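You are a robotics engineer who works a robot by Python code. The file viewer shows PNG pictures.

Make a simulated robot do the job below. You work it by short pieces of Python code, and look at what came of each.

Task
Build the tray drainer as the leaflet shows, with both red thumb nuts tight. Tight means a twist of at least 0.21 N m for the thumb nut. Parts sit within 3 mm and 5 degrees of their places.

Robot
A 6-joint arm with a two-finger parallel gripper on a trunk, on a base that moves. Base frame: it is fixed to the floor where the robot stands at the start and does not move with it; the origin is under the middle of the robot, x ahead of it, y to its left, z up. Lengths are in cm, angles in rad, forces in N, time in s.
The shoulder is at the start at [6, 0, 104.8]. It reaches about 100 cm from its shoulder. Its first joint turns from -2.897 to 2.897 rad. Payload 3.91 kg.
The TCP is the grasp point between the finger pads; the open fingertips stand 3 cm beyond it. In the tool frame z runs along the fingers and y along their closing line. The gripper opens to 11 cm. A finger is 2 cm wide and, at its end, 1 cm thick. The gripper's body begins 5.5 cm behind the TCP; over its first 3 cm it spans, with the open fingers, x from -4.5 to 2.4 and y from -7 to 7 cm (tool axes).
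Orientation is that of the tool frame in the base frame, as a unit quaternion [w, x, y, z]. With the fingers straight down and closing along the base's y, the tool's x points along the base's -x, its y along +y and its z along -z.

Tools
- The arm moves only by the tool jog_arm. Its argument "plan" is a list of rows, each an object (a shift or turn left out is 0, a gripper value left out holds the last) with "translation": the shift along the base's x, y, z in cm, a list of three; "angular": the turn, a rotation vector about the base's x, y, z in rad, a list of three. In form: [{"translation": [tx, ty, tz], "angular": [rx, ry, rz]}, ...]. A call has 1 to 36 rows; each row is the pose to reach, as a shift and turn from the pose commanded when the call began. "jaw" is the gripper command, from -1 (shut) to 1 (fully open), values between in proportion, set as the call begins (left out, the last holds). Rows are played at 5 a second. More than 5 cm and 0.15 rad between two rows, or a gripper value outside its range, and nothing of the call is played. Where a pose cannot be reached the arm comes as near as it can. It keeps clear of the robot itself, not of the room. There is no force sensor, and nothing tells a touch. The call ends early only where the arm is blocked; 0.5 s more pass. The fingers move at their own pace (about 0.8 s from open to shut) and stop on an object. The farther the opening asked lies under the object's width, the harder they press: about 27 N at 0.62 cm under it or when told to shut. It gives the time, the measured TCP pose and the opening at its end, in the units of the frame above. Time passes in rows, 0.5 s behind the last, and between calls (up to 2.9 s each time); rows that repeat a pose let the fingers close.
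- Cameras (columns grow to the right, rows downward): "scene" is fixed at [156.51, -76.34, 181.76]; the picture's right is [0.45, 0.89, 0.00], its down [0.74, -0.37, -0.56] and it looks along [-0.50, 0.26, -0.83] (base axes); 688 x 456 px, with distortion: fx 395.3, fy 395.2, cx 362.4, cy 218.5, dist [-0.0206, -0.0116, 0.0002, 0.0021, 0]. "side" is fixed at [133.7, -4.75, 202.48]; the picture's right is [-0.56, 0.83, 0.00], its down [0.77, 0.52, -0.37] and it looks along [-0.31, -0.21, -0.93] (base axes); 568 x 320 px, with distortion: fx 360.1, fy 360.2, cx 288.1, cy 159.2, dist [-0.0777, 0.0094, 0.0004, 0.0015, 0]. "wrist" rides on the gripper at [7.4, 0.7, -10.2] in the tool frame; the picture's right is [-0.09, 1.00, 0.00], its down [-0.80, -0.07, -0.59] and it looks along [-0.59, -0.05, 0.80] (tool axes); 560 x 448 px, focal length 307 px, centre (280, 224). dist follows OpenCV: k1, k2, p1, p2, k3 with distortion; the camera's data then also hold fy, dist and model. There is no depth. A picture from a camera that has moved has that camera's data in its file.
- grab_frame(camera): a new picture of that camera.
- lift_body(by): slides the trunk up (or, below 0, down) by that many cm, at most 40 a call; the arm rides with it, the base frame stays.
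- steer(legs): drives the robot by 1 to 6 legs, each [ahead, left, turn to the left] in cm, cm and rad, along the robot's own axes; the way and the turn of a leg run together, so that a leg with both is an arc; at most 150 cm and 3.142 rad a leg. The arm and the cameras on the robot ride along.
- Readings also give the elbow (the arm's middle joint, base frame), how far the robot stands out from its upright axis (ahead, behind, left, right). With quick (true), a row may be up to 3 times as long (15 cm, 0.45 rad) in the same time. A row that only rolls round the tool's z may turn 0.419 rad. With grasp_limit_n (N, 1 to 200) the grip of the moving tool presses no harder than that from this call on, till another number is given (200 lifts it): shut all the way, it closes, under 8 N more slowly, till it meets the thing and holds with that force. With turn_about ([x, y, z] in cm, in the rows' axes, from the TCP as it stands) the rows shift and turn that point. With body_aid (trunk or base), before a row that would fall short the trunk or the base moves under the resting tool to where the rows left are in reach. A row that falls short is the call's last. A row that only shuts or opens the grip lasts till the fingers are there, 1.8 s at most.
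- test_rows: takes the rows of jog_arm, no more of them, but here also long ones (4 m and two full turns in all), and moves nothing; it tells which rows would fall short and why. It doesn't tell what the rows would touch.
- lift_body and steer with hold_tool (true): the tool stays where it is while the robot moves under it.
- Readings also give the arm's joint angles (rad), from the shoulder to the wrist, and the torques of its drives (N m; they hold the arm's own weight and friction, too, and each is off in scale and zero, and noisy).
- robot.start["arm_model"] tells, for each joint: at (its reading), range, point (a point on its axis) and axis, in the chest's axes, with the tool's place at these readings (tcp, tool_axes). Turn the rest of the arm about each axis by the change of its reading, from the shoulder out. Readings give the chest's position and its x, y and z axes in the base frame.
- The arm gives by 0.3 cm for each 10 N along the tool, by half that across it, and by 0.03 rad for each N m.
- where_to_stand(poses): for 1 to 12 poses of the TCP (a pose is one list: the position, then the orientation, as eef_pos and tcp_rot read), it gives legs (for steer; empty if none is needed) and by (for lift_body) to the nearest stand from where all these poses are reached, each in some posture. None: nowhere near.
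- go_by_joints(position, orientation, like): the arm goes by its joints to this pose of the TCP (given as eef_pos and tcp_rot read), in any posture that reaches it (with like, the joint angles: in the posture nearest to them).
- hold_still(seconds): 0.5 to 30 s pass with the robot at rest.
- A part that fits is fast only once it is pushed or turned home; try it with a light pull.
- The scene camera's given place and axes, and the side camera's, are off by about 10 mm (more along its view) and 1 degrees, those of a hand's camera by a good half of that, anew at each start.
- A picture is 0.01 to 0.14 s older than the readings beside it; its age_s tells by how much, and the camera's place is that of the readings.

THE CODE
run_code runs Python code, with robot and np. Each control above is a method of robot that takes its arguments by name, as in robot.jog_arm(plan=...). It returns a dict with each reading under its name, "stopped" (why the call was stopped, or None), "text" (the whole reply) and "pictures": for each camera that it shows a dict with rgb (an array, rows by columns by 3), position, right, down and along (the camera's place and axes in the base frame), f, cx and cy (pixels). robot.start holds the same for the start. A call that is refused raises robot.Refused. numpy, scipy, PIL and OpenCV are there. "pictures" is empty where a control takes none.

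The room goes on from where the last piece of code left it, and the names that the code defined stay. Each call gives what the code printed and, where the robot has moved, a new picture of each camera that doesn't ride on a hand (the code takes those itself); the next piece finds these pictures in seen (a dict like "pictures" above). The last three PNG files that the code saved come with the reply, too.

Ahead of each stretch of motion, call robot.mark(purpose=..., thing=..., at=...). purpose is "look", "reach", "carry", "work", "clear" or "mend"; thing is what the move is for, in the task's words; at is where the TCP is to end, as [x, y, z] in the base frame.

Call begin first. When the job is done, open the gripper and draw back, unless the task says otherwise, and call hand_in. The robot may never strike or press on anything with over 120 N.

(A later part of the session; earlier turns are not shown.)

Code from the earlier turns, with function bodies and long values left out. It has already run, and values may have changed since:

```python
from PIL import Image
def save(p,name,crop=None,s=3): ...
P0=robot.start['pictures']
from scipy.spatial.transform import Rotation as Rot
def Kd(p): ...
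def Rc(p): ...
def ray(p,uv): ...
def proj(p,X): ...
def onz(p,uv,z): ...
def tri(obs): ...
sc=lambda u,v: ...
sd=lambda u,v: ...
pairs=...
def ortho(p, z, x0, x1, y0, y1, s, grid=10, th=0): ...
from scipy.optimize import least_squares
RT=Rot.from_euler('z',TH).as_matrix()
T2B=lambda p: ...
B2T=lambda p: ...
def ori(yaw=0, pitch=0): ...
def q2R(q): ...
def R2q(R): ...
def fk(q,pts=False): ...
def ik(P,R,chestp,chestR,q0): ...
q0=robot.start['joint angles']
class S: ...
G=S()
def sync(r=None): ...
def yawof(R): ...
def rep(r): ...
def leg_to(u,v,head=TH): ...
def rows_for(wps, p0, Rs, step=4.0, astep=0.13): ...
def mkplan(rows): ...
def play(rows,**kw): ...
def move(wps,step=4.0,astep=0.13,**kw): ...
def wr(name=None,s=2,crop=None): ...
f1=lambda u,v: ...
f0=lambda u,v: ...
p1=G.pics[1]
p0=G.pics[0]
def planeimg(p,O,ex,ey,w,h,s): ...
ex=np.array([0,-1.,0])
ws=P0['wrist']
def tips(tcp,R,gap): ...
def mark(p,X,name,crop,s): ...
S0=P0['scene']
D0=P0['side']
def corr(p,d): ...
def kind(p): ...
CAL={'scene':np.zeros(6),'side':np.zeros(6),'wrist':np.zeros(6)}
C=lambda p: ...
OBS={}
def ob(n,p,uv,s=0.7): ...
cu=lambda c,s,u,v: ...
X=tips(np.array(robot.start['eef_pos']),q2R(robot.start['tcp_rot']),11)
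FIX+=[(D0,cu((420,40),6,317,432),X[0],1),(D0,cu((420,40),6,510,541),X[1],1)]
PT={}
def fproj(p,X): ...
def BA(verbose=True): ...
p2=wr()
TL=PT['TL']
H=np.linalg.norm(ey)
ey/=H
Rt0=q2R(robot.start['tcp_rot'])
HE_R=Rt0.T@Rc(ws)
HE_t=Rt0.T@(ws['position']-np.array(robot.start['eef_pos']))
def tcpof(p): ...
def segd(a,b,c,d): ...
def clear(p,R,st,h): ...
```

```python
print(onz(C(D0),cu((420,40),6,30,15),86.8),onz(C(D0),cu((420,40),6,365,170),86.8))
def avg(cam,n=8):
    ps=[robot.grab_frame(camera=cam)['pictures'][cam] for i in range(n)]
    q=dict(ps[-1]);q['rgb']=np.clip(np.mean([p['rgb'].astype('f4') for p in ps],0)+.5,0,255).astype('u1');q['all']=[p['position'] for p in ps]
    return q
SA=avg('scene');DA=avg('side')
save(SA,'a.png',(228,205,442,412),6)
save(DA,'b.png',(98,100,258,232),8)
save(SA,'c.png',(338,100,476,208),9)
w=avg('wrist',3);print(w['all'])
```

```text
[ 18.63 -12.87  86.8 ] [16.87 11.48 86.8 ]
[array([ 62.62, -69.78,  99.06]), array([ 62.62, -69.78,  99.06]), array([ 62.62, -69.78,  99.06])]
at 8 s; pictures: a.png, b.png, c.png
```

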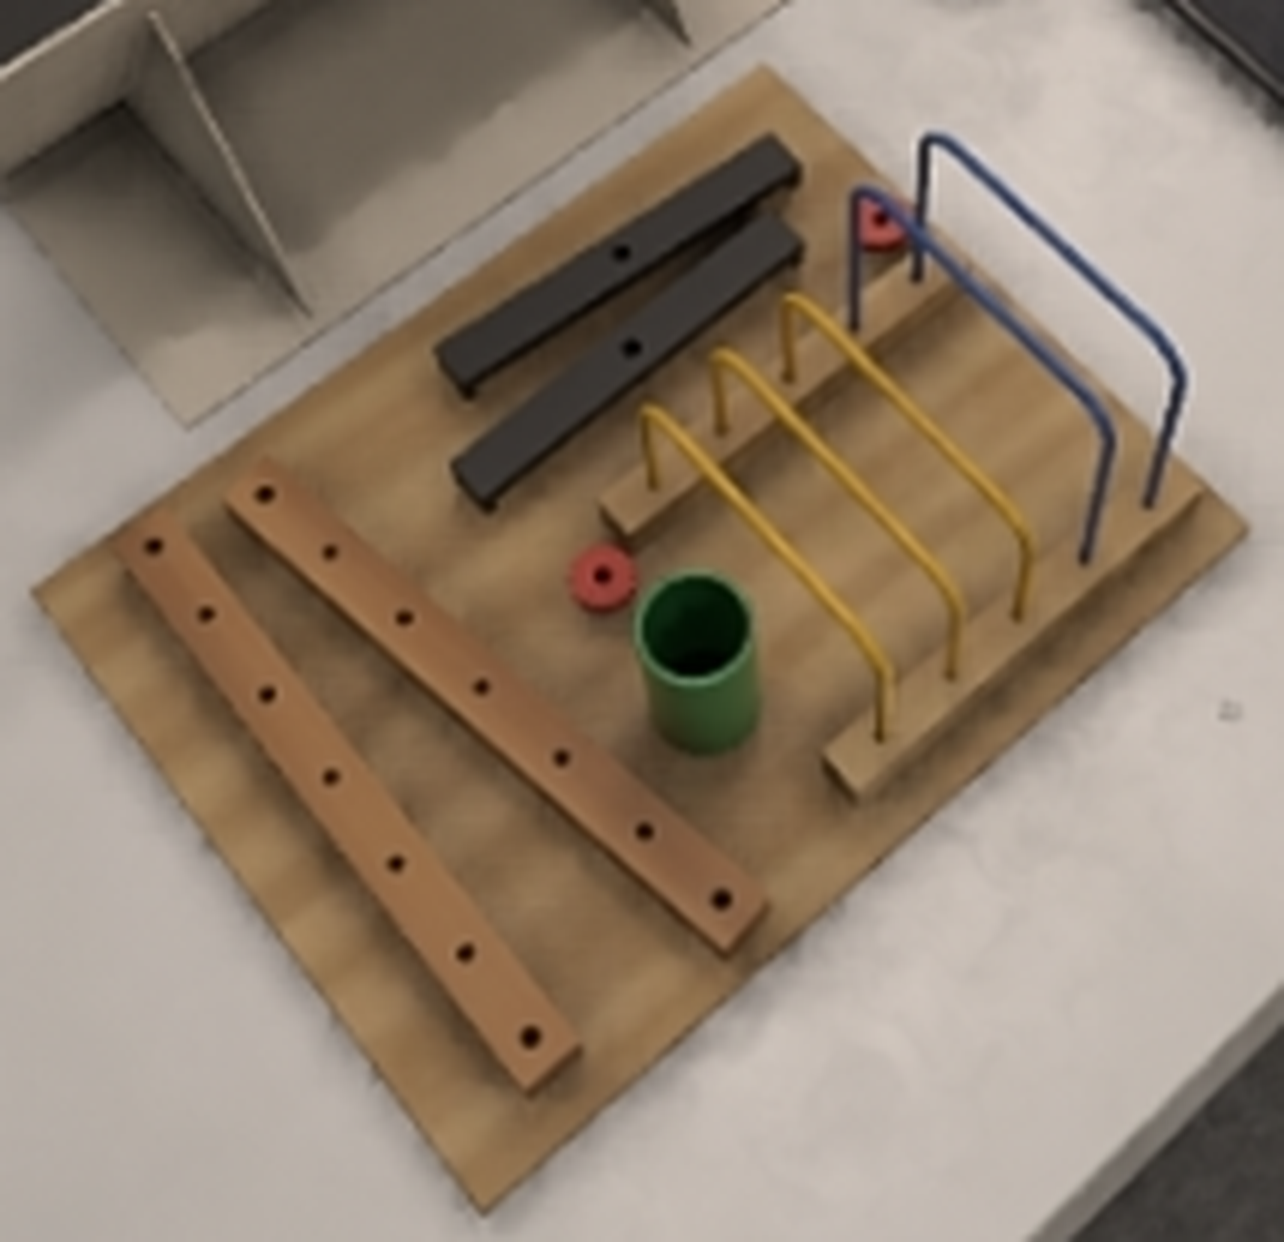

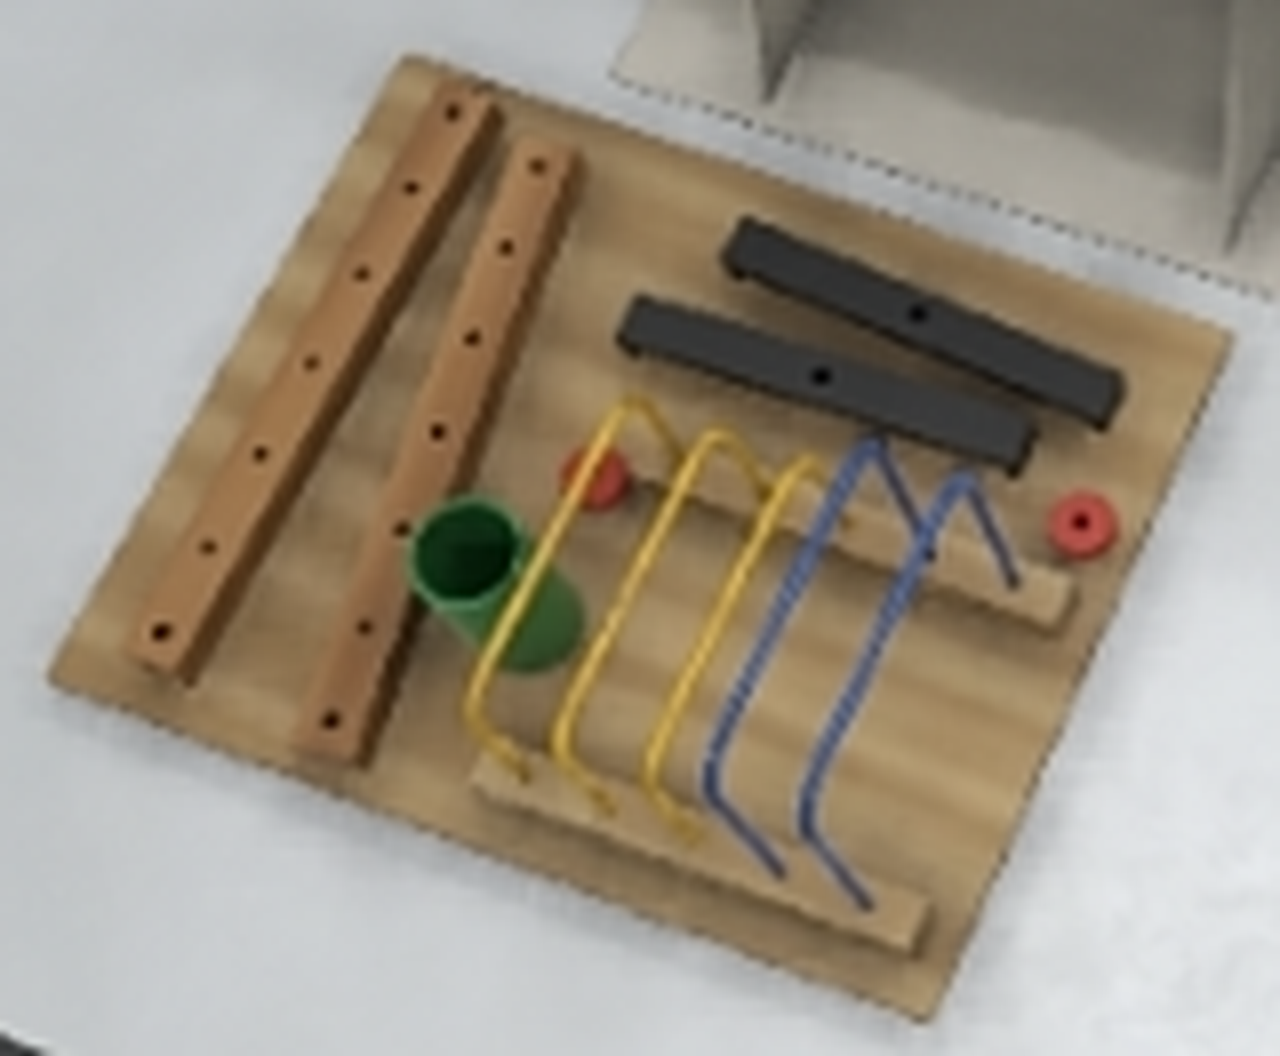

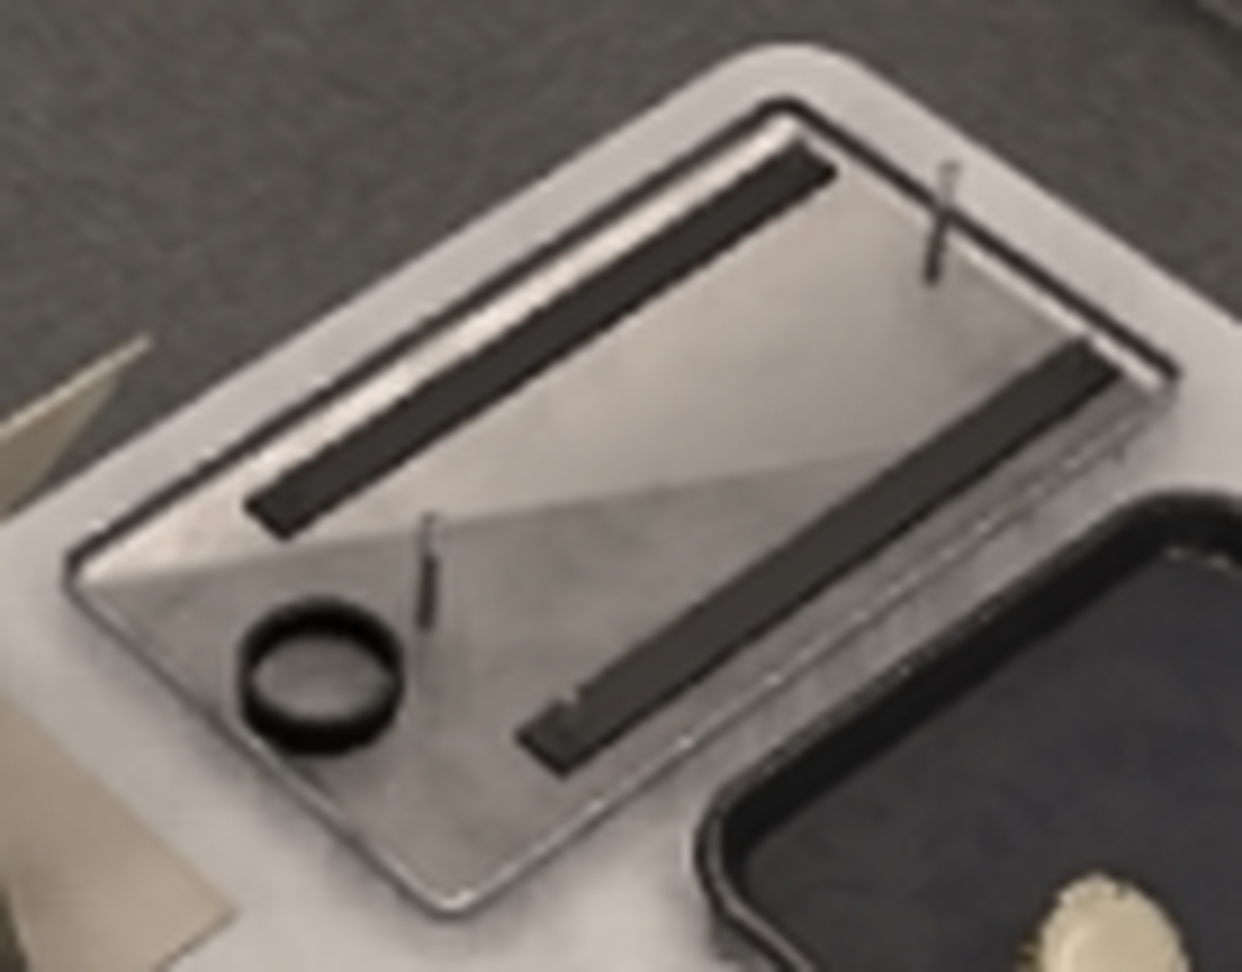

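```python
def blob(p,uv,r=3.5,it=3):
    # centroid of a dark spot near uv
    g=p['rgb'].astype('f4')[...,0];uv=np.array(uv,float)
    for i in range(it):
        R=int(np.ceil(r*1.6))+1;x0,y0=int(round(uv[0])),int(round(uv[1]))
        ys,xs=np.mgrid[max(0,y0-R):min(g.shape[0],y0+R+1),max(0,x0-R):min(g.shape[1],x0+R+1)]
        d=np.hypot(xs-uv[0],ys-uv[1]);v=g[ys,xs]
        bg=np.median(v[(d>r)&(d<r*1.4+.5)]);w=np.clip(bg-v,0,None);w=np.clip(w-.2*w[d<=r].max(),0,None)*(d<=r)
        uv=np.array([(w*xs).sum(),(w*ys).sum()])/w.sum()
    return uv
sa=lambda u,v:cu((228,205),6,u,v);da=lambda u,v:cu((98,100),8,u,v)
for k in ['railA1','railA7','railB1','railB7','nut1','nut2','bar1','bar2']: OBS[k]=[]
A_s=[(153,545),(206,613),(267,694),(331,776),(396,863),(465,952),(531,1037)];A_d=[(452,112),(410,187),(361,273),(311,362),(261,453),(208,546),(160,632)]
B_s=[(264,494),(330,552),(404,617),(481,686),(561,757),(644,831),(721,899)];B_d=[(538,165),(506,247),(472,338),(437,432),(401,528),(365,626),(330,720)]
for nm,s_,d_ in(('railA',A_s,A_d),('railB',B_s,B_d)):
    for i in range(7):
        ob(nm+str(i+1),SA,blob(SA,sa(*s_[i]),2.6),.25);ob(nm+str(i+1),DA,blob(DA,da(*d_[i]),2.0),.3)
for nm,a,b in[('bar1',(621,252),(918,313)),('bar2',(631,347),(821,376)),('nut1',(881,218),(1081,521))]:
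    ob(nm,SA,sa(*a),.35);ob(nm,DA,da(*b),.35)
ob('nut2',SA,sa(603,575),.35);ob('nut2',DA,da(595,477),1)
for nm,a,b in[('B1n',(917,279),(1015,584)),('B1f',(1149,504),(869,906)),('B2n',(854,329),(931,554)),('B2f',(1085,560),(783,873)),('Y1n',(789,380),(850,522)),('Y1f',(1018,618),(696,839)),('Y2f',(952,678),(610,809)),('Y3f',(880,739),(526,776)),
   ('B1top',(931,139),(964,479)),('Y1top',(792,298),(808,462)),('Y3top',(648,409),(633,401))]:
    ob(nm,SA,sa(*a),.6);ob(nm,DA,da(*b),.6)
BA()
robot.mark(purpose='reach',thing='first rail',at=[float(x) for x in T2B((93.6,-110,79))])
move([((53,-90,102),ori(0,8)),((55,-99,109),ori(0,0))])
L=leg_to(30,-73.4);print(L)
r=robot.steer(legs=[L]);sync(r);rep(r);print(r['robot x, y, heading'],r['chest position'],r['trunk travel left (down, up)'])
def wr(name=None,s=2,crop=None,n=4):
    p=avg('wrist',n)
    p['tcp']=np.array(G.r['eef_pos'],float);p['Rt']=q2R(G.r['tcp_rot']);p['gap']=G.r['finger_gap'];p['cp']=G.p.copy();p['cR']=G.R.copy();p['q']=G.r['joint angles']
    G.pics.append(p)
    if name: save(p,name,crop,s)
    a,R=tcpof(p);print('pic',len(G.pics)-1,'tcp from pic',B2T(a),'yaw %.2f'%yawof(R),np.round(RT.T@R[:,2],4).tolist())
    return p
p3=wr('a.png',3,(0,0,560,310))
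```

```text
scene [-0.39  0.33 -0.62] [-0.91 -0.64  0.02]
side [ 0.35 -0.54  0.26] [ 0.16  0.81 -0.22]
wrist [-0.18 -0.17 -1.57] [ 0.35 -0.05  0.66]
board NE [ 76.25 -69.62  75.89] [0.4, 0.6]
board SE [111.85 -69.76  75.68] [0.0, 0.0]
board SW [ 111.69 -115.36   75.74] [0.0, 0.1]
board NW [  75.77 -115.35   75.21] [0.1, 0.1]
nut1 [ 88.28 -72.22  77.69] [0.0, 0.0]
nut2 [ 93.86 -94.74  77.49] [0.0, 0.3]
bar1 [ 81.32 -83.53  78.24] [0.0, 0.0]
bar2 [ 85.85 -86.52  78.3 ] [0.1, 0.1]
ring [ 67.8  -54.11  76.78] [0.1, 0.1]
stand base1 [ 73.22 -63.31  74.94] [0.2, 0.3]
stand base2 [  73.17 -104.97   74.96] [0.1, 0.1]
railA1 [  79.12 -109.86   78.29] [0.0, 0.0]
railA7 [ 108.09 -109.88   78.52] [0.0, 0.1]
railB1 [  80.42 -104.41   78.32] [0.0, 0.0]
railB7 [ 109.08 -100.3    78.66] [0.0, 0.0]
cup [101.23 -94.74  86.1 ] [0.1, 0.1]
stud1 base [ 67.71 -48.49  74.65] [0.2, 0.2, 0.7]
stud1 top [ 67.93 -48.69  81.2 ] [0.0, 0.0]
stud2 base [ 67.97 -19.47  74.92] [0.1, 0.2, 0.2]
stud2 top [ 67.75 -19.64  81.09] [0.2, 0.2, 0.2]
speck [117.32 -76.88  75.36] [0.2, 0.3]
TL [ 69.31 -63.31 101.3 ] [0.1, 0.3]
TR [  68.99 -105.01  101.22] [0.2, 0.4]
stripNL [ 58.78 -18.05  75.17] [0.3, 0.3, 0.8, 1.2]
stripNR [ 58.34 -49.82  75.06] [0.3, 0.5, 1.0]
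leg [ 59.23 -20.77  -0.39] [0.3, 0.3]
railA2 [  83.58 -109.83   78.34] [0.0, 0.0]
railA3 [  88.62 -109.85   78.4 ] [0.0, 0.1]
railA4 [  93.62 -109.84   78.45] [0.0, 0.0]
railA5 [  98.58 -109.9    78.38] [0.0, 0.1]
railA6 [ 103.61 -109.88   78.54] [0.0, 0.0]
railB2 [  84.95 -103.77   78.49] [0.0, 0.1]
railB3 [  89.82 -103.06   78.5 ] [0.0, 0.0]
railB4 [  94.73 -102.36   78.44] [0.0, 0.1]
railB5 [  99.49 -101.55   77.8 ] [0.1, 0.3]
railB6 [ 104.62 -100.93   78.59] [0.1, 0.1]
B1n [ 92.45 -73.61  78.63] [0.0, 0.0]
B1f [108.48 -73.68  78.82] [0.0, 0.0]
B2n [ 92.45 -77.81  78.66] [0.0, 0.1]
B2f [108.45 -77.86  78.8 ] [0.0, 0.0]
Y1n [ 92.35 -81.99  78.59] [0.2, 0.3]
Y1f [108.42 -82.13  78.85] [0.1, 0.1]
Y2f [108.51 -86.32  78.92] [0.1, 0.1]
Y3f [108.43 -90.59  78.86] [0.1, 0.1]
B1top [ 92.76 -73.59  92.08] [0.1, 0.1]
Y1top [ 92.74 -81.88  87.21] [0.1, 0.1]
Y3top [ 92.78 -90.3   87.38] [0.1, 0.1]
FIX [0.5, 0.5, 0.3, 0.2, 0.5, 0.9]
t 10.1 TCP(T) [ 54.64 -99.18 109.01] cmd [ 55. -99. 109.] yaw 0.1 zaxis [0.003, 0.006, -1.0] gap 10.99 stop None
   q [0.365, 0.654, 0.0, 1.122, 0.005, 1.361, -0.365] tq [-0.37, -20.68, -0.75, -8.54, -1.04, 0.01, 0.08]
[32.25243700358161, -0.02794921940366544, -0.002436599956833596]
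t 12.2 TCP(T) [ 86.37 -98.86 109.15] cmd [ 86.37 -98.86 109.15] yaw 0.2 zaxis [0.004, 0.003, -1.0] gap 10.99 stop None
   q [0.365, 0.651, 0.0, 1.127, 0.005, 1.36, -0.363] tq [-0.08, -19.97, -1.11, -8.94, -1.03, 0.12, 0.14]
[47.03, -62.85, 0.257] [47.45, -63.13, 104.79] [-46.3, 7.7]
pic 3 tcp from pic [ 86.45 -98.9  109.29] yaw 0.37 [0.0062, 0.0052, -1.0]
at 12 s; pictures: scene, side, a.png
```

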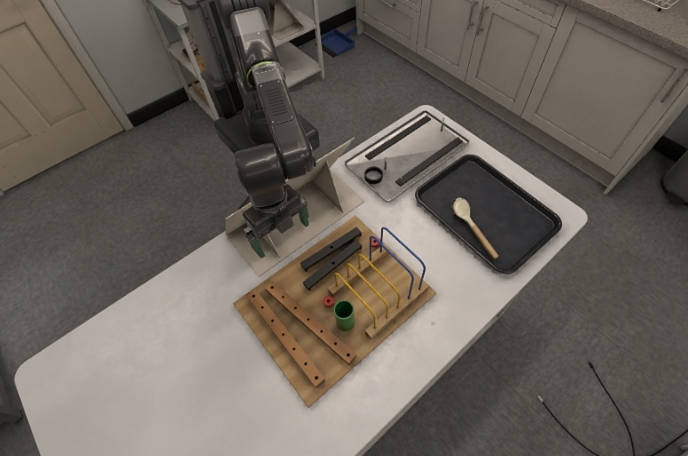

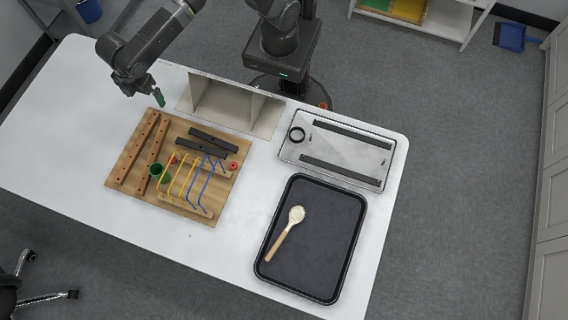

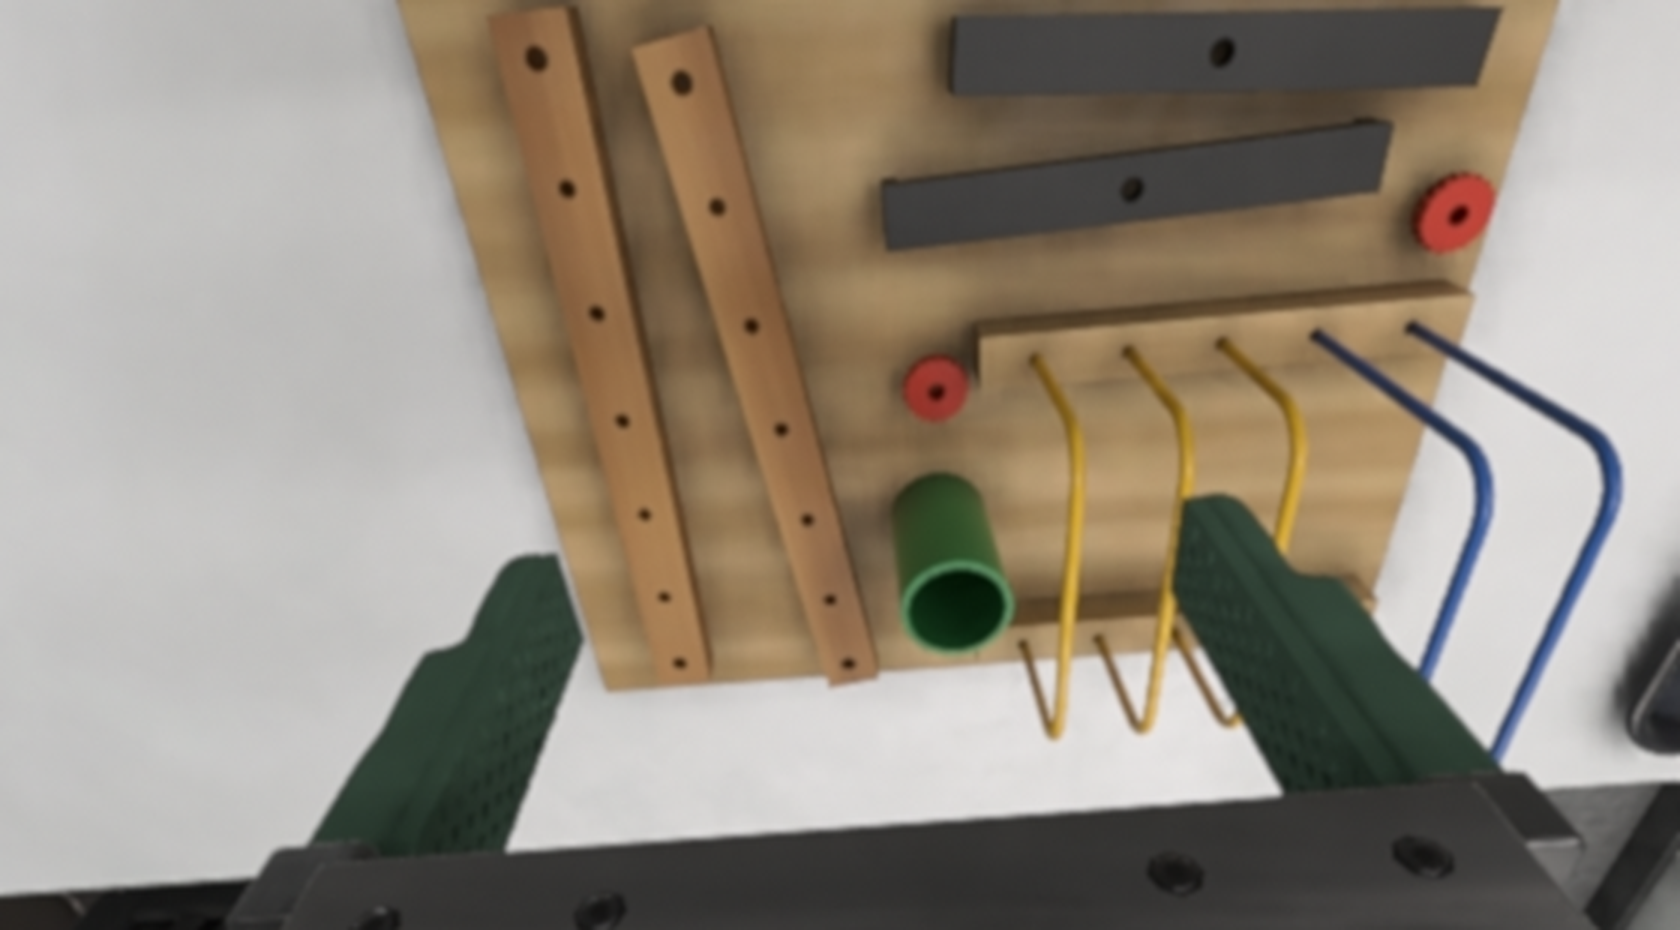

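```python
from scipy.sparse import lil_matrix
PD={}  # per-picture pose corrections (tool frame)
HEr=Rot.from_matrix(HE_R)
def C(p):
    k=kind(p)
    if k!='wrist': return corr(p,CAL[k])
    return corr(corr(p,PD.get(id(p),np.zeros(6))),CAL[k])
EXTRA=[]  # functions of (points dict in table frame) -> residuals
SIGP=np.array([.07]*3+[.002]*3)
def BA(show=(),verbose=False):
    names=[n for n in OBS if len(OBS[n])>1];ks=list(CAL)
    wp={}
    for n in names:
        for p,uv,s in OBS[n]:
            if kind(p)=='wrist': wp[id(p)]=p
    wid=list(wp);nw=len(wid);o=18+6*nw
    X0=[T2B(PT[n]) if n in PT else tri([(C(p),uv) for p,uv,s in OBS[n]])[0] for n in names]
    x0=np.r_[np.concatenate([CAL[k] for k in ks]),np.concatenate([PD.get(i,np.zeros(6)) for i in wid]),np.concatenate(X0)]
    pri=np.r_[[1,1,2]+[.017]*3,[1,1,2]+[.017]*3,[.6,.6,.8]+[.011]*3,np.tile(SIGP,nw)]
    grp={}
    for i,n in enumerate(names):
        for p,uv,s in OBS[n]: grp.setdefault(id(p),[p,[],[],[],[]]);g=grp[id(p)];g[1].append(i);g[2].append(uv);g[3].append(s);g[4].append(n)
    for g in grp.values(): g[2]=np.array(g[2]);g[3]=np.array(g[3])[:,None]
    def f(x,split=False):
        cal={k:x[6*i:6*i+6] for i,k in enumerate(ks)};X=x[o:].reshape(-1,3)
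        def cp(p):
            k=kind(p)
            if id(p) in wp: j=18+6*wid.index(id(p));p=corr(p,x[j:j+6])
            return corr(p,cal[k])
        res=[x[:o]/pri];per={}
        for g in grp.values():
            e=fproj(cp(g[0]),X[g[1]])-g[2];res.append((e/g[3]).ravel())
            if split:
                for n,ei in zip(g[4],e): per.setdefault(n,[]).append(round(float(np.linalg.norm(ei)),1))
        for p,uv,Xf,s in FIX:
            e=fproj(cp(p),Xf)-uv;res.append(e/s);per.setdefault('FIX',[]).append(round(float(np.linalg.norm(e)),1))
        if EXTRA:
            D=dict(zip(names,B2T(X)))
            for fn in EXTRA: res.append(np.atleast_1d(fn(D,cal)).ravel())
        return per if split else np.concatenate(res)
    s=least_squares(f,x0,loss='soft_l1',f_scale=2,x_scale='jac',max_nfev=15)
    cov=np.linalg.inv(s.jac.T@s.jac);sg=np.sqrt(np.diag(cov))
    for i,k in enumerate(ks): CAL[k]=s.x[6*i:6*i+6];print(k,CAL[k][:3],np.degrees(CAL[k][3:]),'+-',sg[6*i:6*i+3],np.degrees(sg[6*i+3:6*i+6]))
    for j,i in enumerate(wid): PD[i]=s.x[18+6*j:24+6*j]
    print('pose corr max',np.abs(s.x[18:o].reshape(-1,6)/SIGP).max(1),'cost',round(s.cost,1),'dof',len(s.fun)-len(x0))
    per=f(s.x,True)
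    for i,n in enumerate(names):
        PT[n]=B2T(s.x[o+3*i:o+3+3*i])
        if verbose or any(n.startswith(a) for a in show) or max(per[n])>2: print(n,PT[n],sg[o+3*i:o+3+3*i],per[n])
    print('FIX',per['FIX'])
def rail_con(nm):
    def fn(D,cal):
        a,b=D[nm+'1'],D[nm+'7'];t=np.array([4.5,9.5,14.5,19.5,24.5])/29
        return np.r_[np.ravel([(D[nm+str(i+2)]-(a+(b-a)*t[i]))/.02 for i in range(5)]),(a[2]-b[2])/.02]
    return fn
EXTRA+=[rail_con('railA'),rail_con('railB')]
OBS['railB5']=OBS['railB5'][:1]
w3=lambda u,v:cu((0,0),3,u,v)
Aw=[(536,58),(567,188),(597,313),(622,421),(644,514),(664,596),(679,663)];Bw=[(682,82),(717,206),(751,325),(781,429),(807,520),(830,599),(848,663)]
for nm,W in(('railA',Aw),('railB',Bw)):
    for i in range(7): ob(nm+str(i+1),p3,blob(p3,w3(*W[i]),5.5 if i==0 else 4),.25)
for nm,a in[('bar1',(1222,52)),('bar2',(1132,188)),('nut1',(1458,214)),('nut2',(937,391))]: ob(nm,p3,blob(p3,w3(*a),6 if nm[0]=='b' else 4.5),.4)
for nm,a in[('B1n',(1411,327)),('B2n',(1315,334)),('Y1n',(1221,343)),('Y2f',(1098,639)),('Y3f',(1023,644)),('cup',(957,607)),('board SW',(607,690))]: ob(nm,p3,w3(*a),.7)
ob('Y2n',p3,w3(1128,351));ob('Y2n',SA,sa(721,433));ob('Y3n',p3,w3(1035,358));ob('Y3n',SA,sa(654,488))
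import time;t=time.time();BA(show=('rail','bar','nut','cup','board','B','Y','stud'));print(time.time()-t)
```

```text
scene [-0.39  0.32 -0.7 ] [-0.9  -0.64  0.04] +- [0.48 0.52 0.49] [0.24 0.24 0.2 ]
side [ 0.36 -0.55  0.27] [ 0.16  0.81 -0.24] +- [0.67 0.58 0.36] [0.25 0.27 0.14]
wrist [-0.18 -0.08 -1.63] [ 0.19 -0.04  0.53] +- [0.25 0.33 0.19] [0.27 0.28 0.2 ]
pose corr max [2.17 0.15 0.26 0.26] cost 19.9 dof 153
board NE [ 76.25 -69.61  75.94] [0.38 0.25 0.64] [0.5, 0.6]
board SE [111.85 -69.74  75.67] [0.3  0.29 0.61] [0.0, 0.0]
board SW [ 111.63 -115.48   75.65] [0.34 0.25 0.39] [0.4, 0.3, 0.5]
board NW [  75.75 -115.35   75.22] [0.41 0.33 0.67] [0.1, 0.1]
nut1 [ 88.25 -72.19  77.68] [0.22 0.19 0.33] [0.0, 0.1, 0.1]
nut2 [ 93.92 -94.79  77.66] [0.25 0.2  0.34] [0.1, 0.1, 0.5]
bar1 [ 81.35 -83.48  78.37] [0.22 0.18 0.33] [0.1, 0.2, 0.0]
bar2 [ 85.87 -86.47  78.37] [0.23 0.18 0.33] [0.1, 0.2, 0.1]
railA1 [  79.16 -109.82   78.42] [0.26 0.21 0.31] [0.0, 0.1, 0.1]
railA7 [ 108.06 -109.91   78.41] [0.3  0.22 0.31] [0.2, 0.1, 0.1]
railB1 [  80.44 -104.39   78.48] [0.25 0.2  0.3 ] [0.1, 0.1, 0.2]
railB7 [ 109.02 -100.31   78.46] [0.28 0.21 0.3 ] [0.3, 0.1, 0.2]
cup [101.05 -94.77  85.64] [0.27 0.2  0.35] [0.5, 0.5, 0.2]
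stud1 base [ 67.8  -48.5   74.83] [0.29 0.23 0.4 ] [0.3, 0.1, 0.8]
stud1 top [ 67.94 -48.68  81.25] [0.42 0.25 0.62] [0.0, 0.0]
stud2 base [ 68.03 -19.49  75.06] [0.29 0.25 0.43] [0.2, 0.2, 0.2]
stud2 top [ 67.8  -19.65  81.22] [0.28 0.24 0.4 ] [0.3, 0.2, 0.3]
railA2 [  83.64 -109.83   78.42] [0.26 0.21 0.31] [0.1, 0.2, 0.2]
railA3 [  88.63 -109.85   78.42] [0.27 0.21 0.31] [0.1, 0.1, 0.1]
railA4 [  93.61 -109.86   78.42] [0.27 0.21 0.31] [0.1, 0.1, 0.1]
railA5 [  98.59 -109.88   78.41] [0.28 0.21 0.31] [0.0, 0.1, 0.1]
railA6 [ 103.58 -109.9    78.41] [0.29 0.21 0.31] [0.0, 0.1, 0.1]
railB2 [  84.88 -103.76   78.48] [0.25 0.2  0.31] [0.0, 0.1, 0.2]
railB3 [  89.8  -103.06   78.47] [0.25 0.2  0.3 ] [0.0, 0.0, 0.0]
railB4 [  94.73 -102.35   78.47] [0.26 0.2  0.3 ] [0.1, 0.0, 0.1]
railB5 [  99.66 -101.64   78.47] [0.27 0.2  0.31] [0.1, 0.0]
railB6 [ 104.59 -100.94   78.46] [0.27 0.2  0.31] [0.1, 0.1, 0.1]
B1n [ 92.5  -73.58  78.81] [0.23 0.22 0.36] [0.1, 0.2, 0.1]
B1f [108.48 -73.66  78.81] [0.28 0.26 0.53] [0.0, 0.0]
B2n [ 92.45 -77.78  78.72] [0.24 0.21 0.36] [0.1, 0.1, 0.1]
B2f [108.45 -77.85  78.78] [0.28 0.25 0.53] [0.1, 0.1]
Y1n [ 92.43 -81.98  78.78] [0.24 0.21 0.37] [0.1, 0.2, 0.4]
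Y1f [108.41 -82.12  78.83] [0.29 0.25 0.53] [0.1, 0.1]
Y2f [108.45 -86.28  78.75] [0.27 0.23 0.36] [0.2, 0.2, 0.3]
Y3f [108.38 -90.5   78.76] [0.28 0.22 0.36] [0.4, 0.3, 0.3]
B1top [ 92.77 -73.58  92.1 ] [0.28 0.22 0.46] [0.1, 0.1]
Y1top [ 92.74 -81.86  87.22] [0.28 0.22 0.48] [0.1, 0.1]
Y3top [ 92.78 -90.28  87.38] [0.29 0.22 0.48] [0.1, 0.1]
Y2n [ 92.43 -86.15  78.71] [0.25 0.23 0.45] [0.2, 0.4]
Y3n [ 92.43 -90.32  78.5 ] [0.26 0.22 0.45] [0.1, 0.3]
FIX [0.4, 0.6, 0.3, 0.1, 0.4, 0.8]
6.430336952209473
at 12 s; pictures: none, as the robot has not moved
```

```python
def toolcam(cal=None):
    d=CAL['wrist'] if cal is None else cal['wrist']
    p={'position':HE_t,'right':HE_R[:,0],'down':HE_R[:,1],'along':HE_R[:,2],'f':306.6,'cx':280.,'cy':224.}
    return corr(p,d)
print(toolcam()['position'])
Xt=np.array([[1,5.5,3],[-1,5.5,3],[1,-5.5,3],[-1,-5.5,3]],float)
print(fproj(toolcam(),Xt),[w3(1185,497),w3(1172,590),w3(557,555),w3(583,635)])
jaw=lambda g: float(np.clip(g/5.5-1,-1,1))
move([((92.5,-108.5,95),ori(0)),((93.6,-109.86,87),ori(0),3)],jaw=jaw(6.0))
p4=wr('a.png',3,(0,0,560,310))
```

```text
[  8.57   0.69 -11.56]
[[385.1  167.52]
 [381.37 200.14]
 [178.32 186.16]
 [188.47 216.44]] [(394.6666666666667, 165.33333333333334), (390.3333333333333, 196.33333333333334), (185.33333333333334, 184.66666666666666), (194.0, 211.33333333333334)]
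t 14.3 TCP(T) [  93.41 -109.84   86.9 ] cmd [  93.6  -109.86   87.  ] yaw 0.1 zaxis [0.006, 0.001, -1.0] gap 5.99 stop None
   q [0.48, 1.148, 0.0, 0.846, 0.005, 1.14, -0.482] tq [-0.18, -28.27, -0.79, -7.39, -1.02, -0.05, 0.09]
pic 4 tcp from pic [  93.61 -109.98   86.88] yaw 0.27 [0.0066, 0.0014, -1.0]
at 14 s; pictures: scene, side, a.png
```

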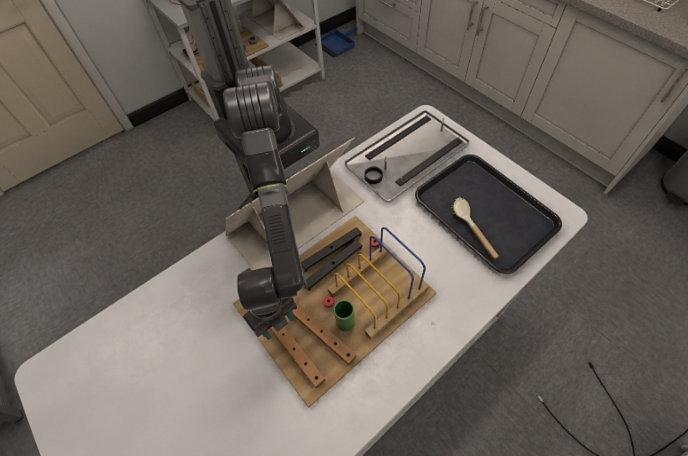

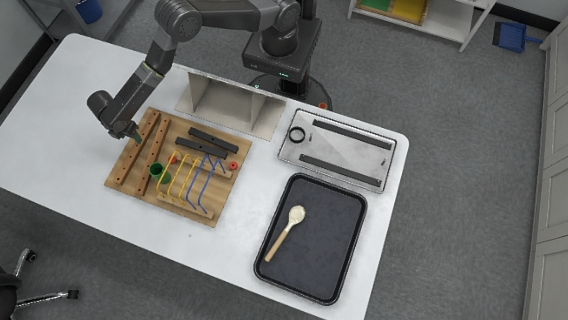

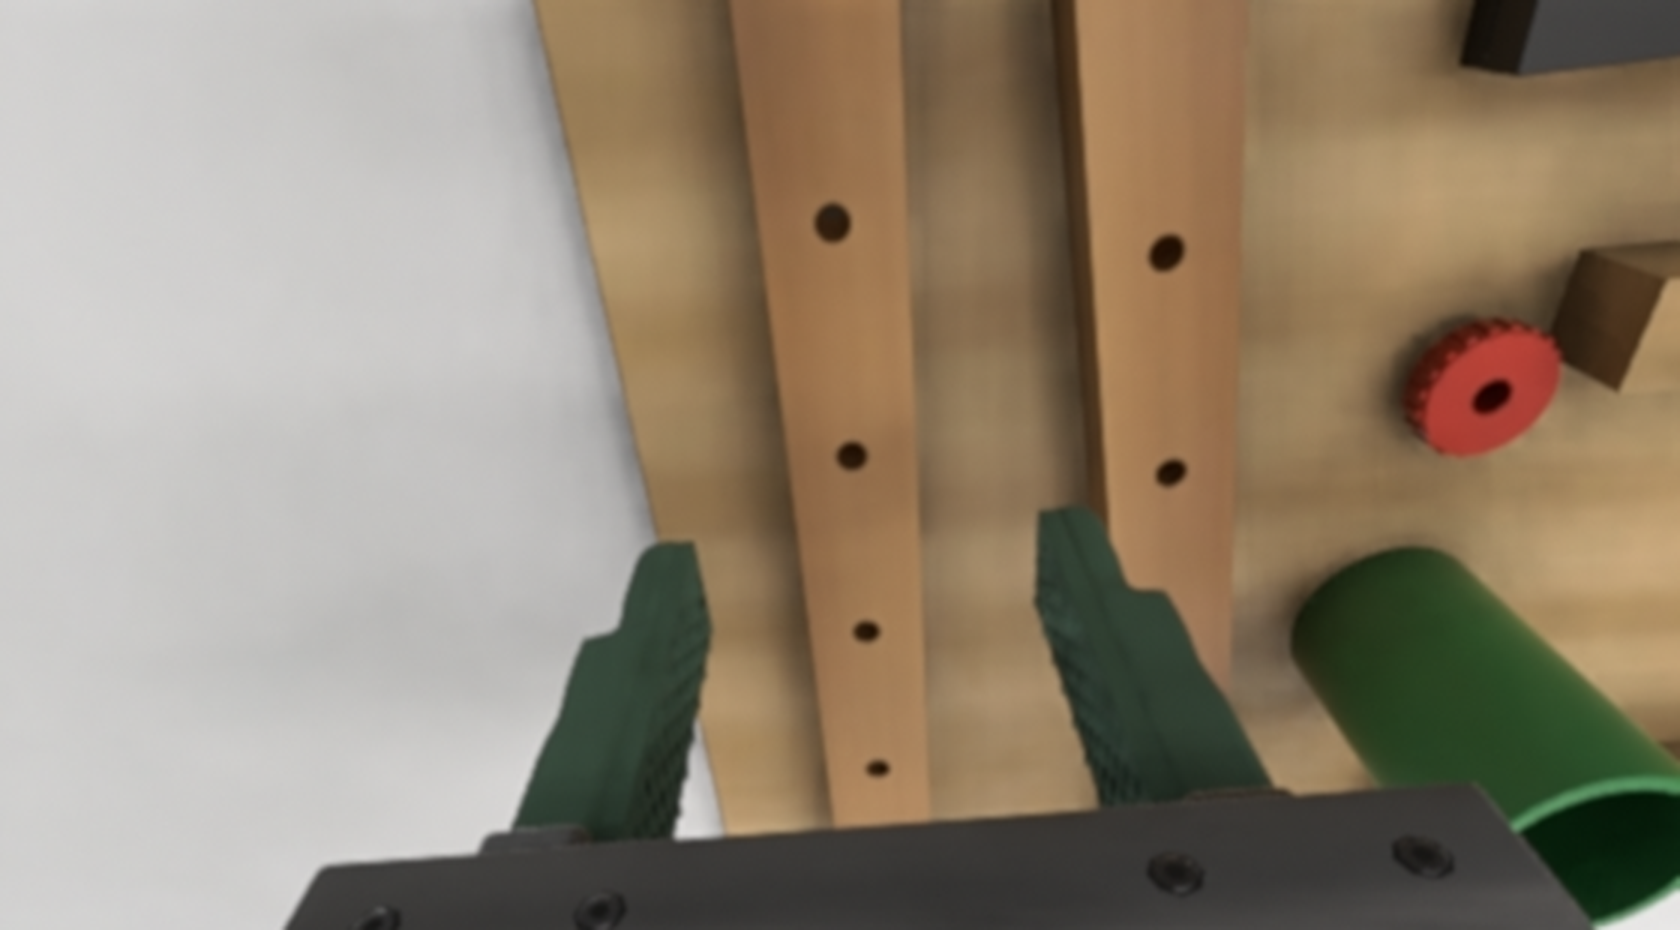

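```python
FING=[(5.495,w3(1185,497),w3(1172,590),w3(557,555),w3(583,635)),(2.995,w3(1039,511),w3(1035,598),w3(694,542),w3(711,625))]
def fing_con(D,cal):
    tc=toolcam(cal);out=[]
    for h,a,b,c,d in FING:
        X=np.array([[.95,h,3],[-.95,h,3],[.95,-h,3],[-.95,-h,3]])
        out.append((fproj(tc,X)-np.array([a,b,c,d]))/np.array([.6,1.2]))
    return np.ravel(out)
EXTRA.append(fing_con)
for nm,a in[('railA3',(832,222)),('railA4',(851,455)),('railA5',(866,631)),('railA6',(877,768)),('railB3',(1166,252)),('railB4',(1170,472))]: ob(nm,p4,blob(p4,w3(*a),8 if a[1]<300 else 6.5),.25)
ob('nut2',p4,blob(p4,w3(1490,396),8),.5)
BA(show=('railA','railB4','bar','nut','stud'))
print(toolcam()['position'],fing_con(None,CAL))
c4=C(p4);zt=PT['railA4'][2]
for a in[(735,30),(900,30),(812,680),(925,680),(1076,30),(1249,30)]: print(a,B2T(onz(c4,w3(*a),zt)))
def vert(c,top,bot,zt):
    # z of the foot of a vertical edge whose top is at height zt
    X=onz(c,top,zt);o,v=ray(c,bot);t=((X-o)[:2]@v[:2])/(v[:2]@v[:2]);return B2T(X),(o+t*v)[2]
print('rack block',vert(c4,w3(1667,279),w3(1583,250),78.75),'bar2',vert(c4,w3(1520,73),w3(1461,65),PT['bar2'][2]))
Xe=B2T(onz(c4,w3(1076,30),zt))
for z in(75,75.5,76): print(z,B2T(onz(c4,w3(1053,30),z)),Xe)
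```

```text
scene [-0.5   1.1  -1.58] [-0.7  -0.5  -0.17] +- [0.45 0.52 0.24] [0.25 0.21 0.15]
side [ 1.11 -0.07 -0.08] [ 0.22  0.51 -0.45] +- [0.63 0.56 0.23] [0.24 0.24 0.11]
wrist [-0.76 -0.07 -1.39] [-0.3   0.51  0.5 ] +- [0.06 0.06 0.04] [0.19 0.18 0.15]
pose corr max [0.35 0.75 0.37 0.22 0.34] cost 23.5 dof 183
nut1 [ 88.51 -72.16  77.16] [0.1  0.13 0.19] [0.1, 0.1, 0.1]
nut2 [ 94.31 -94.96  77.07] [0.09 0.1  0.15] [0.1, 0.2, 0.5, 0.1]
bar1 [ 81.59 -83.62  77.8 ] [0.09 0.1  0.19] [0.0, 0.0, 0.0]
bar2 [ 86.15 -86.61  77.8 ] [0.08 0.1  0.19] [0.0, 0.1, 0.1]
railA1 [  79.48 -110.15   77.85] [0.08 0.08 0.13] [0.0, 0.1, 0.1]
railA7 [ 108.61 -110.17   77.85] [0.12 0.09 0.13] [0.1, 0.1, 0.0]
stud1 base [ 68.18 -48.53  75.01] [0.21 0.19 0.29] [0.4, 0.2, 0.6]
stud1 top [ 68.15 -48.59  81.14] [0.38 0.22 0.56] [0.1, 0.1]
stud2 base [ 68.35 -19.46  75.36] [0.21 0.23 0.31] [0.1, 0.1, 0.0]
stud2 top [ 68.12 -19.61  81.48] [0.2  0.22 0.27] [0.2, 0.3, 0.3]
railA2 [  84.   -110.16   77.85] [0.08 0.08 0.13] [0.1, 0.2, 0.1]
railA3 [  89.02 -110.15   77.85] [0.08 0.08 0.13] [0.0, 0.1, 0.1, 0.1]
railA4 [  94.04 -110.16   77.85] [0.09 0.08 0.13] [0.1, 0.1, 0.0, 0.0]
railA5 [  99.06 -110.17   77.85] [0.1  0.08 0.13] [0.0, 0.2, 0.1, 0.0]
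railA6 [ 104.08 -110.17   77.85] [0.11 0.09 0.13] [0.0, 0.0, 0.1, 0.0]
railB4 [  95.16 -102.6    77.88] [0.08 0.08 0.12] [0.1, 0.1, 0.1, 0.1]
FIX [1.9, 0.9, 1.1, 1.0, 0.7, 1.1]
[  8.48   0.1  -11.38] [-0.11 -0.27 -0.44  0.09 -0.85 -1.    0.15  1.22 -0.46 -0.58 -0.31  1.04  0.68 -0.81  1.69  0.96]
(735, 30) [  85.69 -111.61   77.85]
(900, 30) [  85.95 -108.63   77.85]
(812, 680) [ 100.56 -111.78   77.85]
(925, 680) [ 100.87 -108.65   77.85]
(1076, 30) [  86.23 -105.45   77.85]
(1249, 30) [  86.5  -102.3    77.85]
rack block (array([ 91.39, -93.42,  78.75]), np.float64(76.18821924751953)) bar2 (array([ 87.62, -97.08,  77.8 ]), np.float64(75.7965842493783))
75 [  86.35 -105.3    75.  ] [  86.23 -105.45   77.85]
75.5 [  86.32 -105.4    75.5 ] [  86.23 -105.45   77.85]
76 [  86.29 -105.49   76.  ] [  86.23 -105.45   77.85]
at 14 s; pictures: none, as the robot has not moved
```

```python
def grip(j=-1,**kw):
    r=robot.jog_arm(plan=[{'translation':[0,0,0]}],jaw=j,**kw);rep(r);return r
move([((94.1,-110.15,81),ori(0,-.3),3),((94.1,-110.15,79.55),ori(0,-.3),1.5)])
grip()
p5=wr('a.png',3,(0,0,560,310))
```

```text
t 15.6 TCP(T) [  94.27 -110.09   79.52] cmd [  94.1  -110.15   79.55] yaw 0.2 zaxis [-0.001, -0.004, -1.0] gap 6.0 stop None
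   q [0.475, 1.279, 0.0, 0.799, -0.005, 1.063, -0.471] tq [-0.8, -28.44, -0.76, -6.83, -0.61, 0.04, -0.02]
t 16.9 TCP(T) [  94.33 -110.09   79.5 ] cmd [  94.1  -110.15   79.55] yaw 0.4 zaxis [-0.008, -0.001, -1.0] gap 2.95 stop None
   q [0.475, 1.283, 0.0, 0.792, -0.003, 1.072, -0.473] tq [1.04, -28.98, -0.89, -7.49, -0.86, 0.11, 0.04]
pic 5 tcp from pic [  94.55 -110.14   79.29] yaw 0.35 [-0.0067, -0.0004, -1.0]
at 17 s; pictures: scene, side, a.png
```

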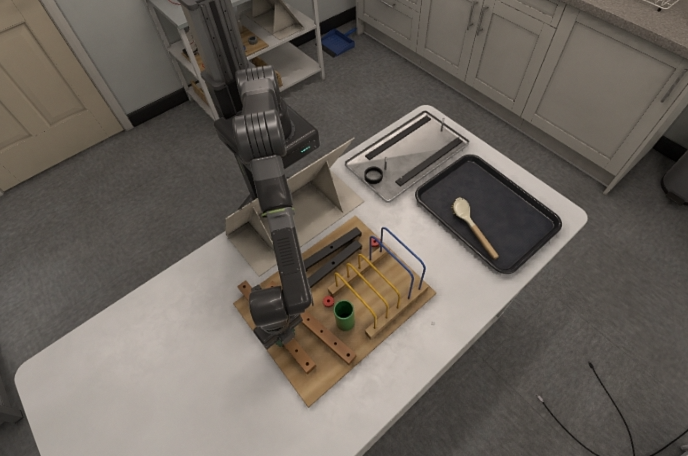

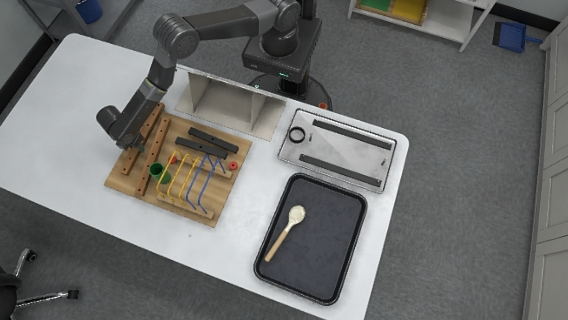

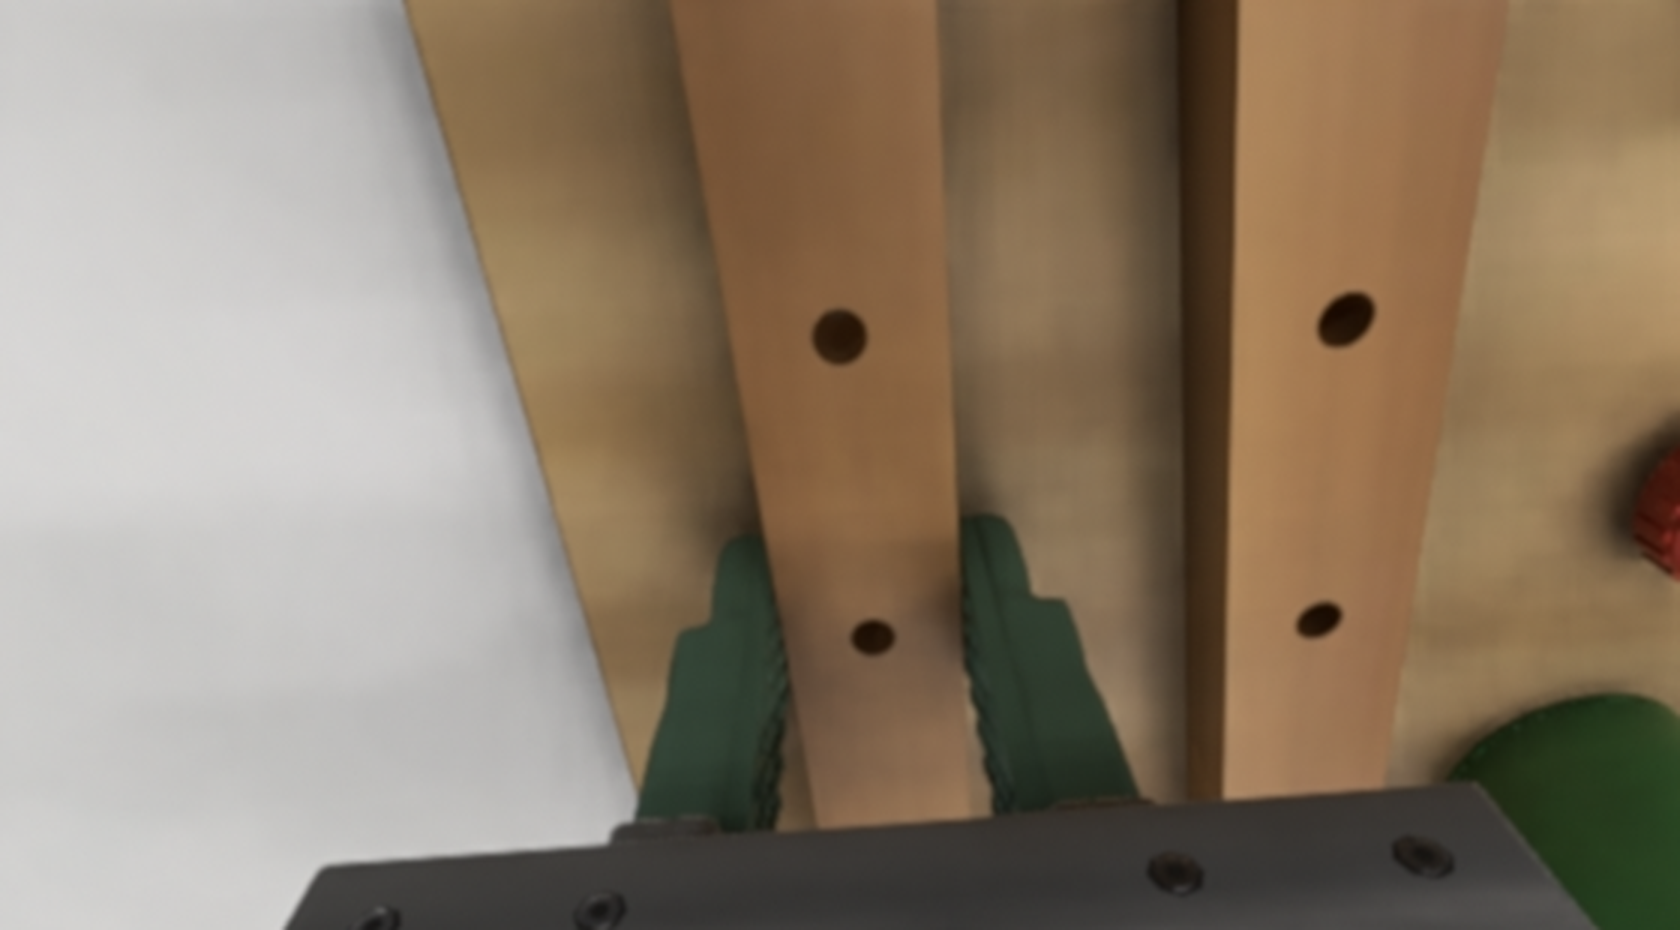

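```python
s1=avg('scene',3);d1=avg('side',3)
X=T2B([PT['railA%d'%i] for i in range(1,8)]+[PT['railB%d'%i] for i in range(1,8)])
mark(C(s1),X,'a.png',(215,240,400,412),6)
mark(C(d1),X,'b.png',(85,80,220,200),7)
print(fproj(C(p5),X))
```

```text
[[ 243.24 -395.4 ]
 [ 266.98  -91.29]
 [ 281.18   88.61]
 [ 289.62  197.51]
 [ 295.22  270.38]
 [ 299.33  322.58]
 [ 302.13  358.43]
 [ 490.97 -323.1 ]
 [ 466.23  -59.26]
 [ 450.98  103.64]
 [ 441.54  204.89]
 [ 435.26  273.85]
 [ 430.55  323.89]
 [ 427.27  358.45]]
at 17 s; pictures: a.png, b.png
```

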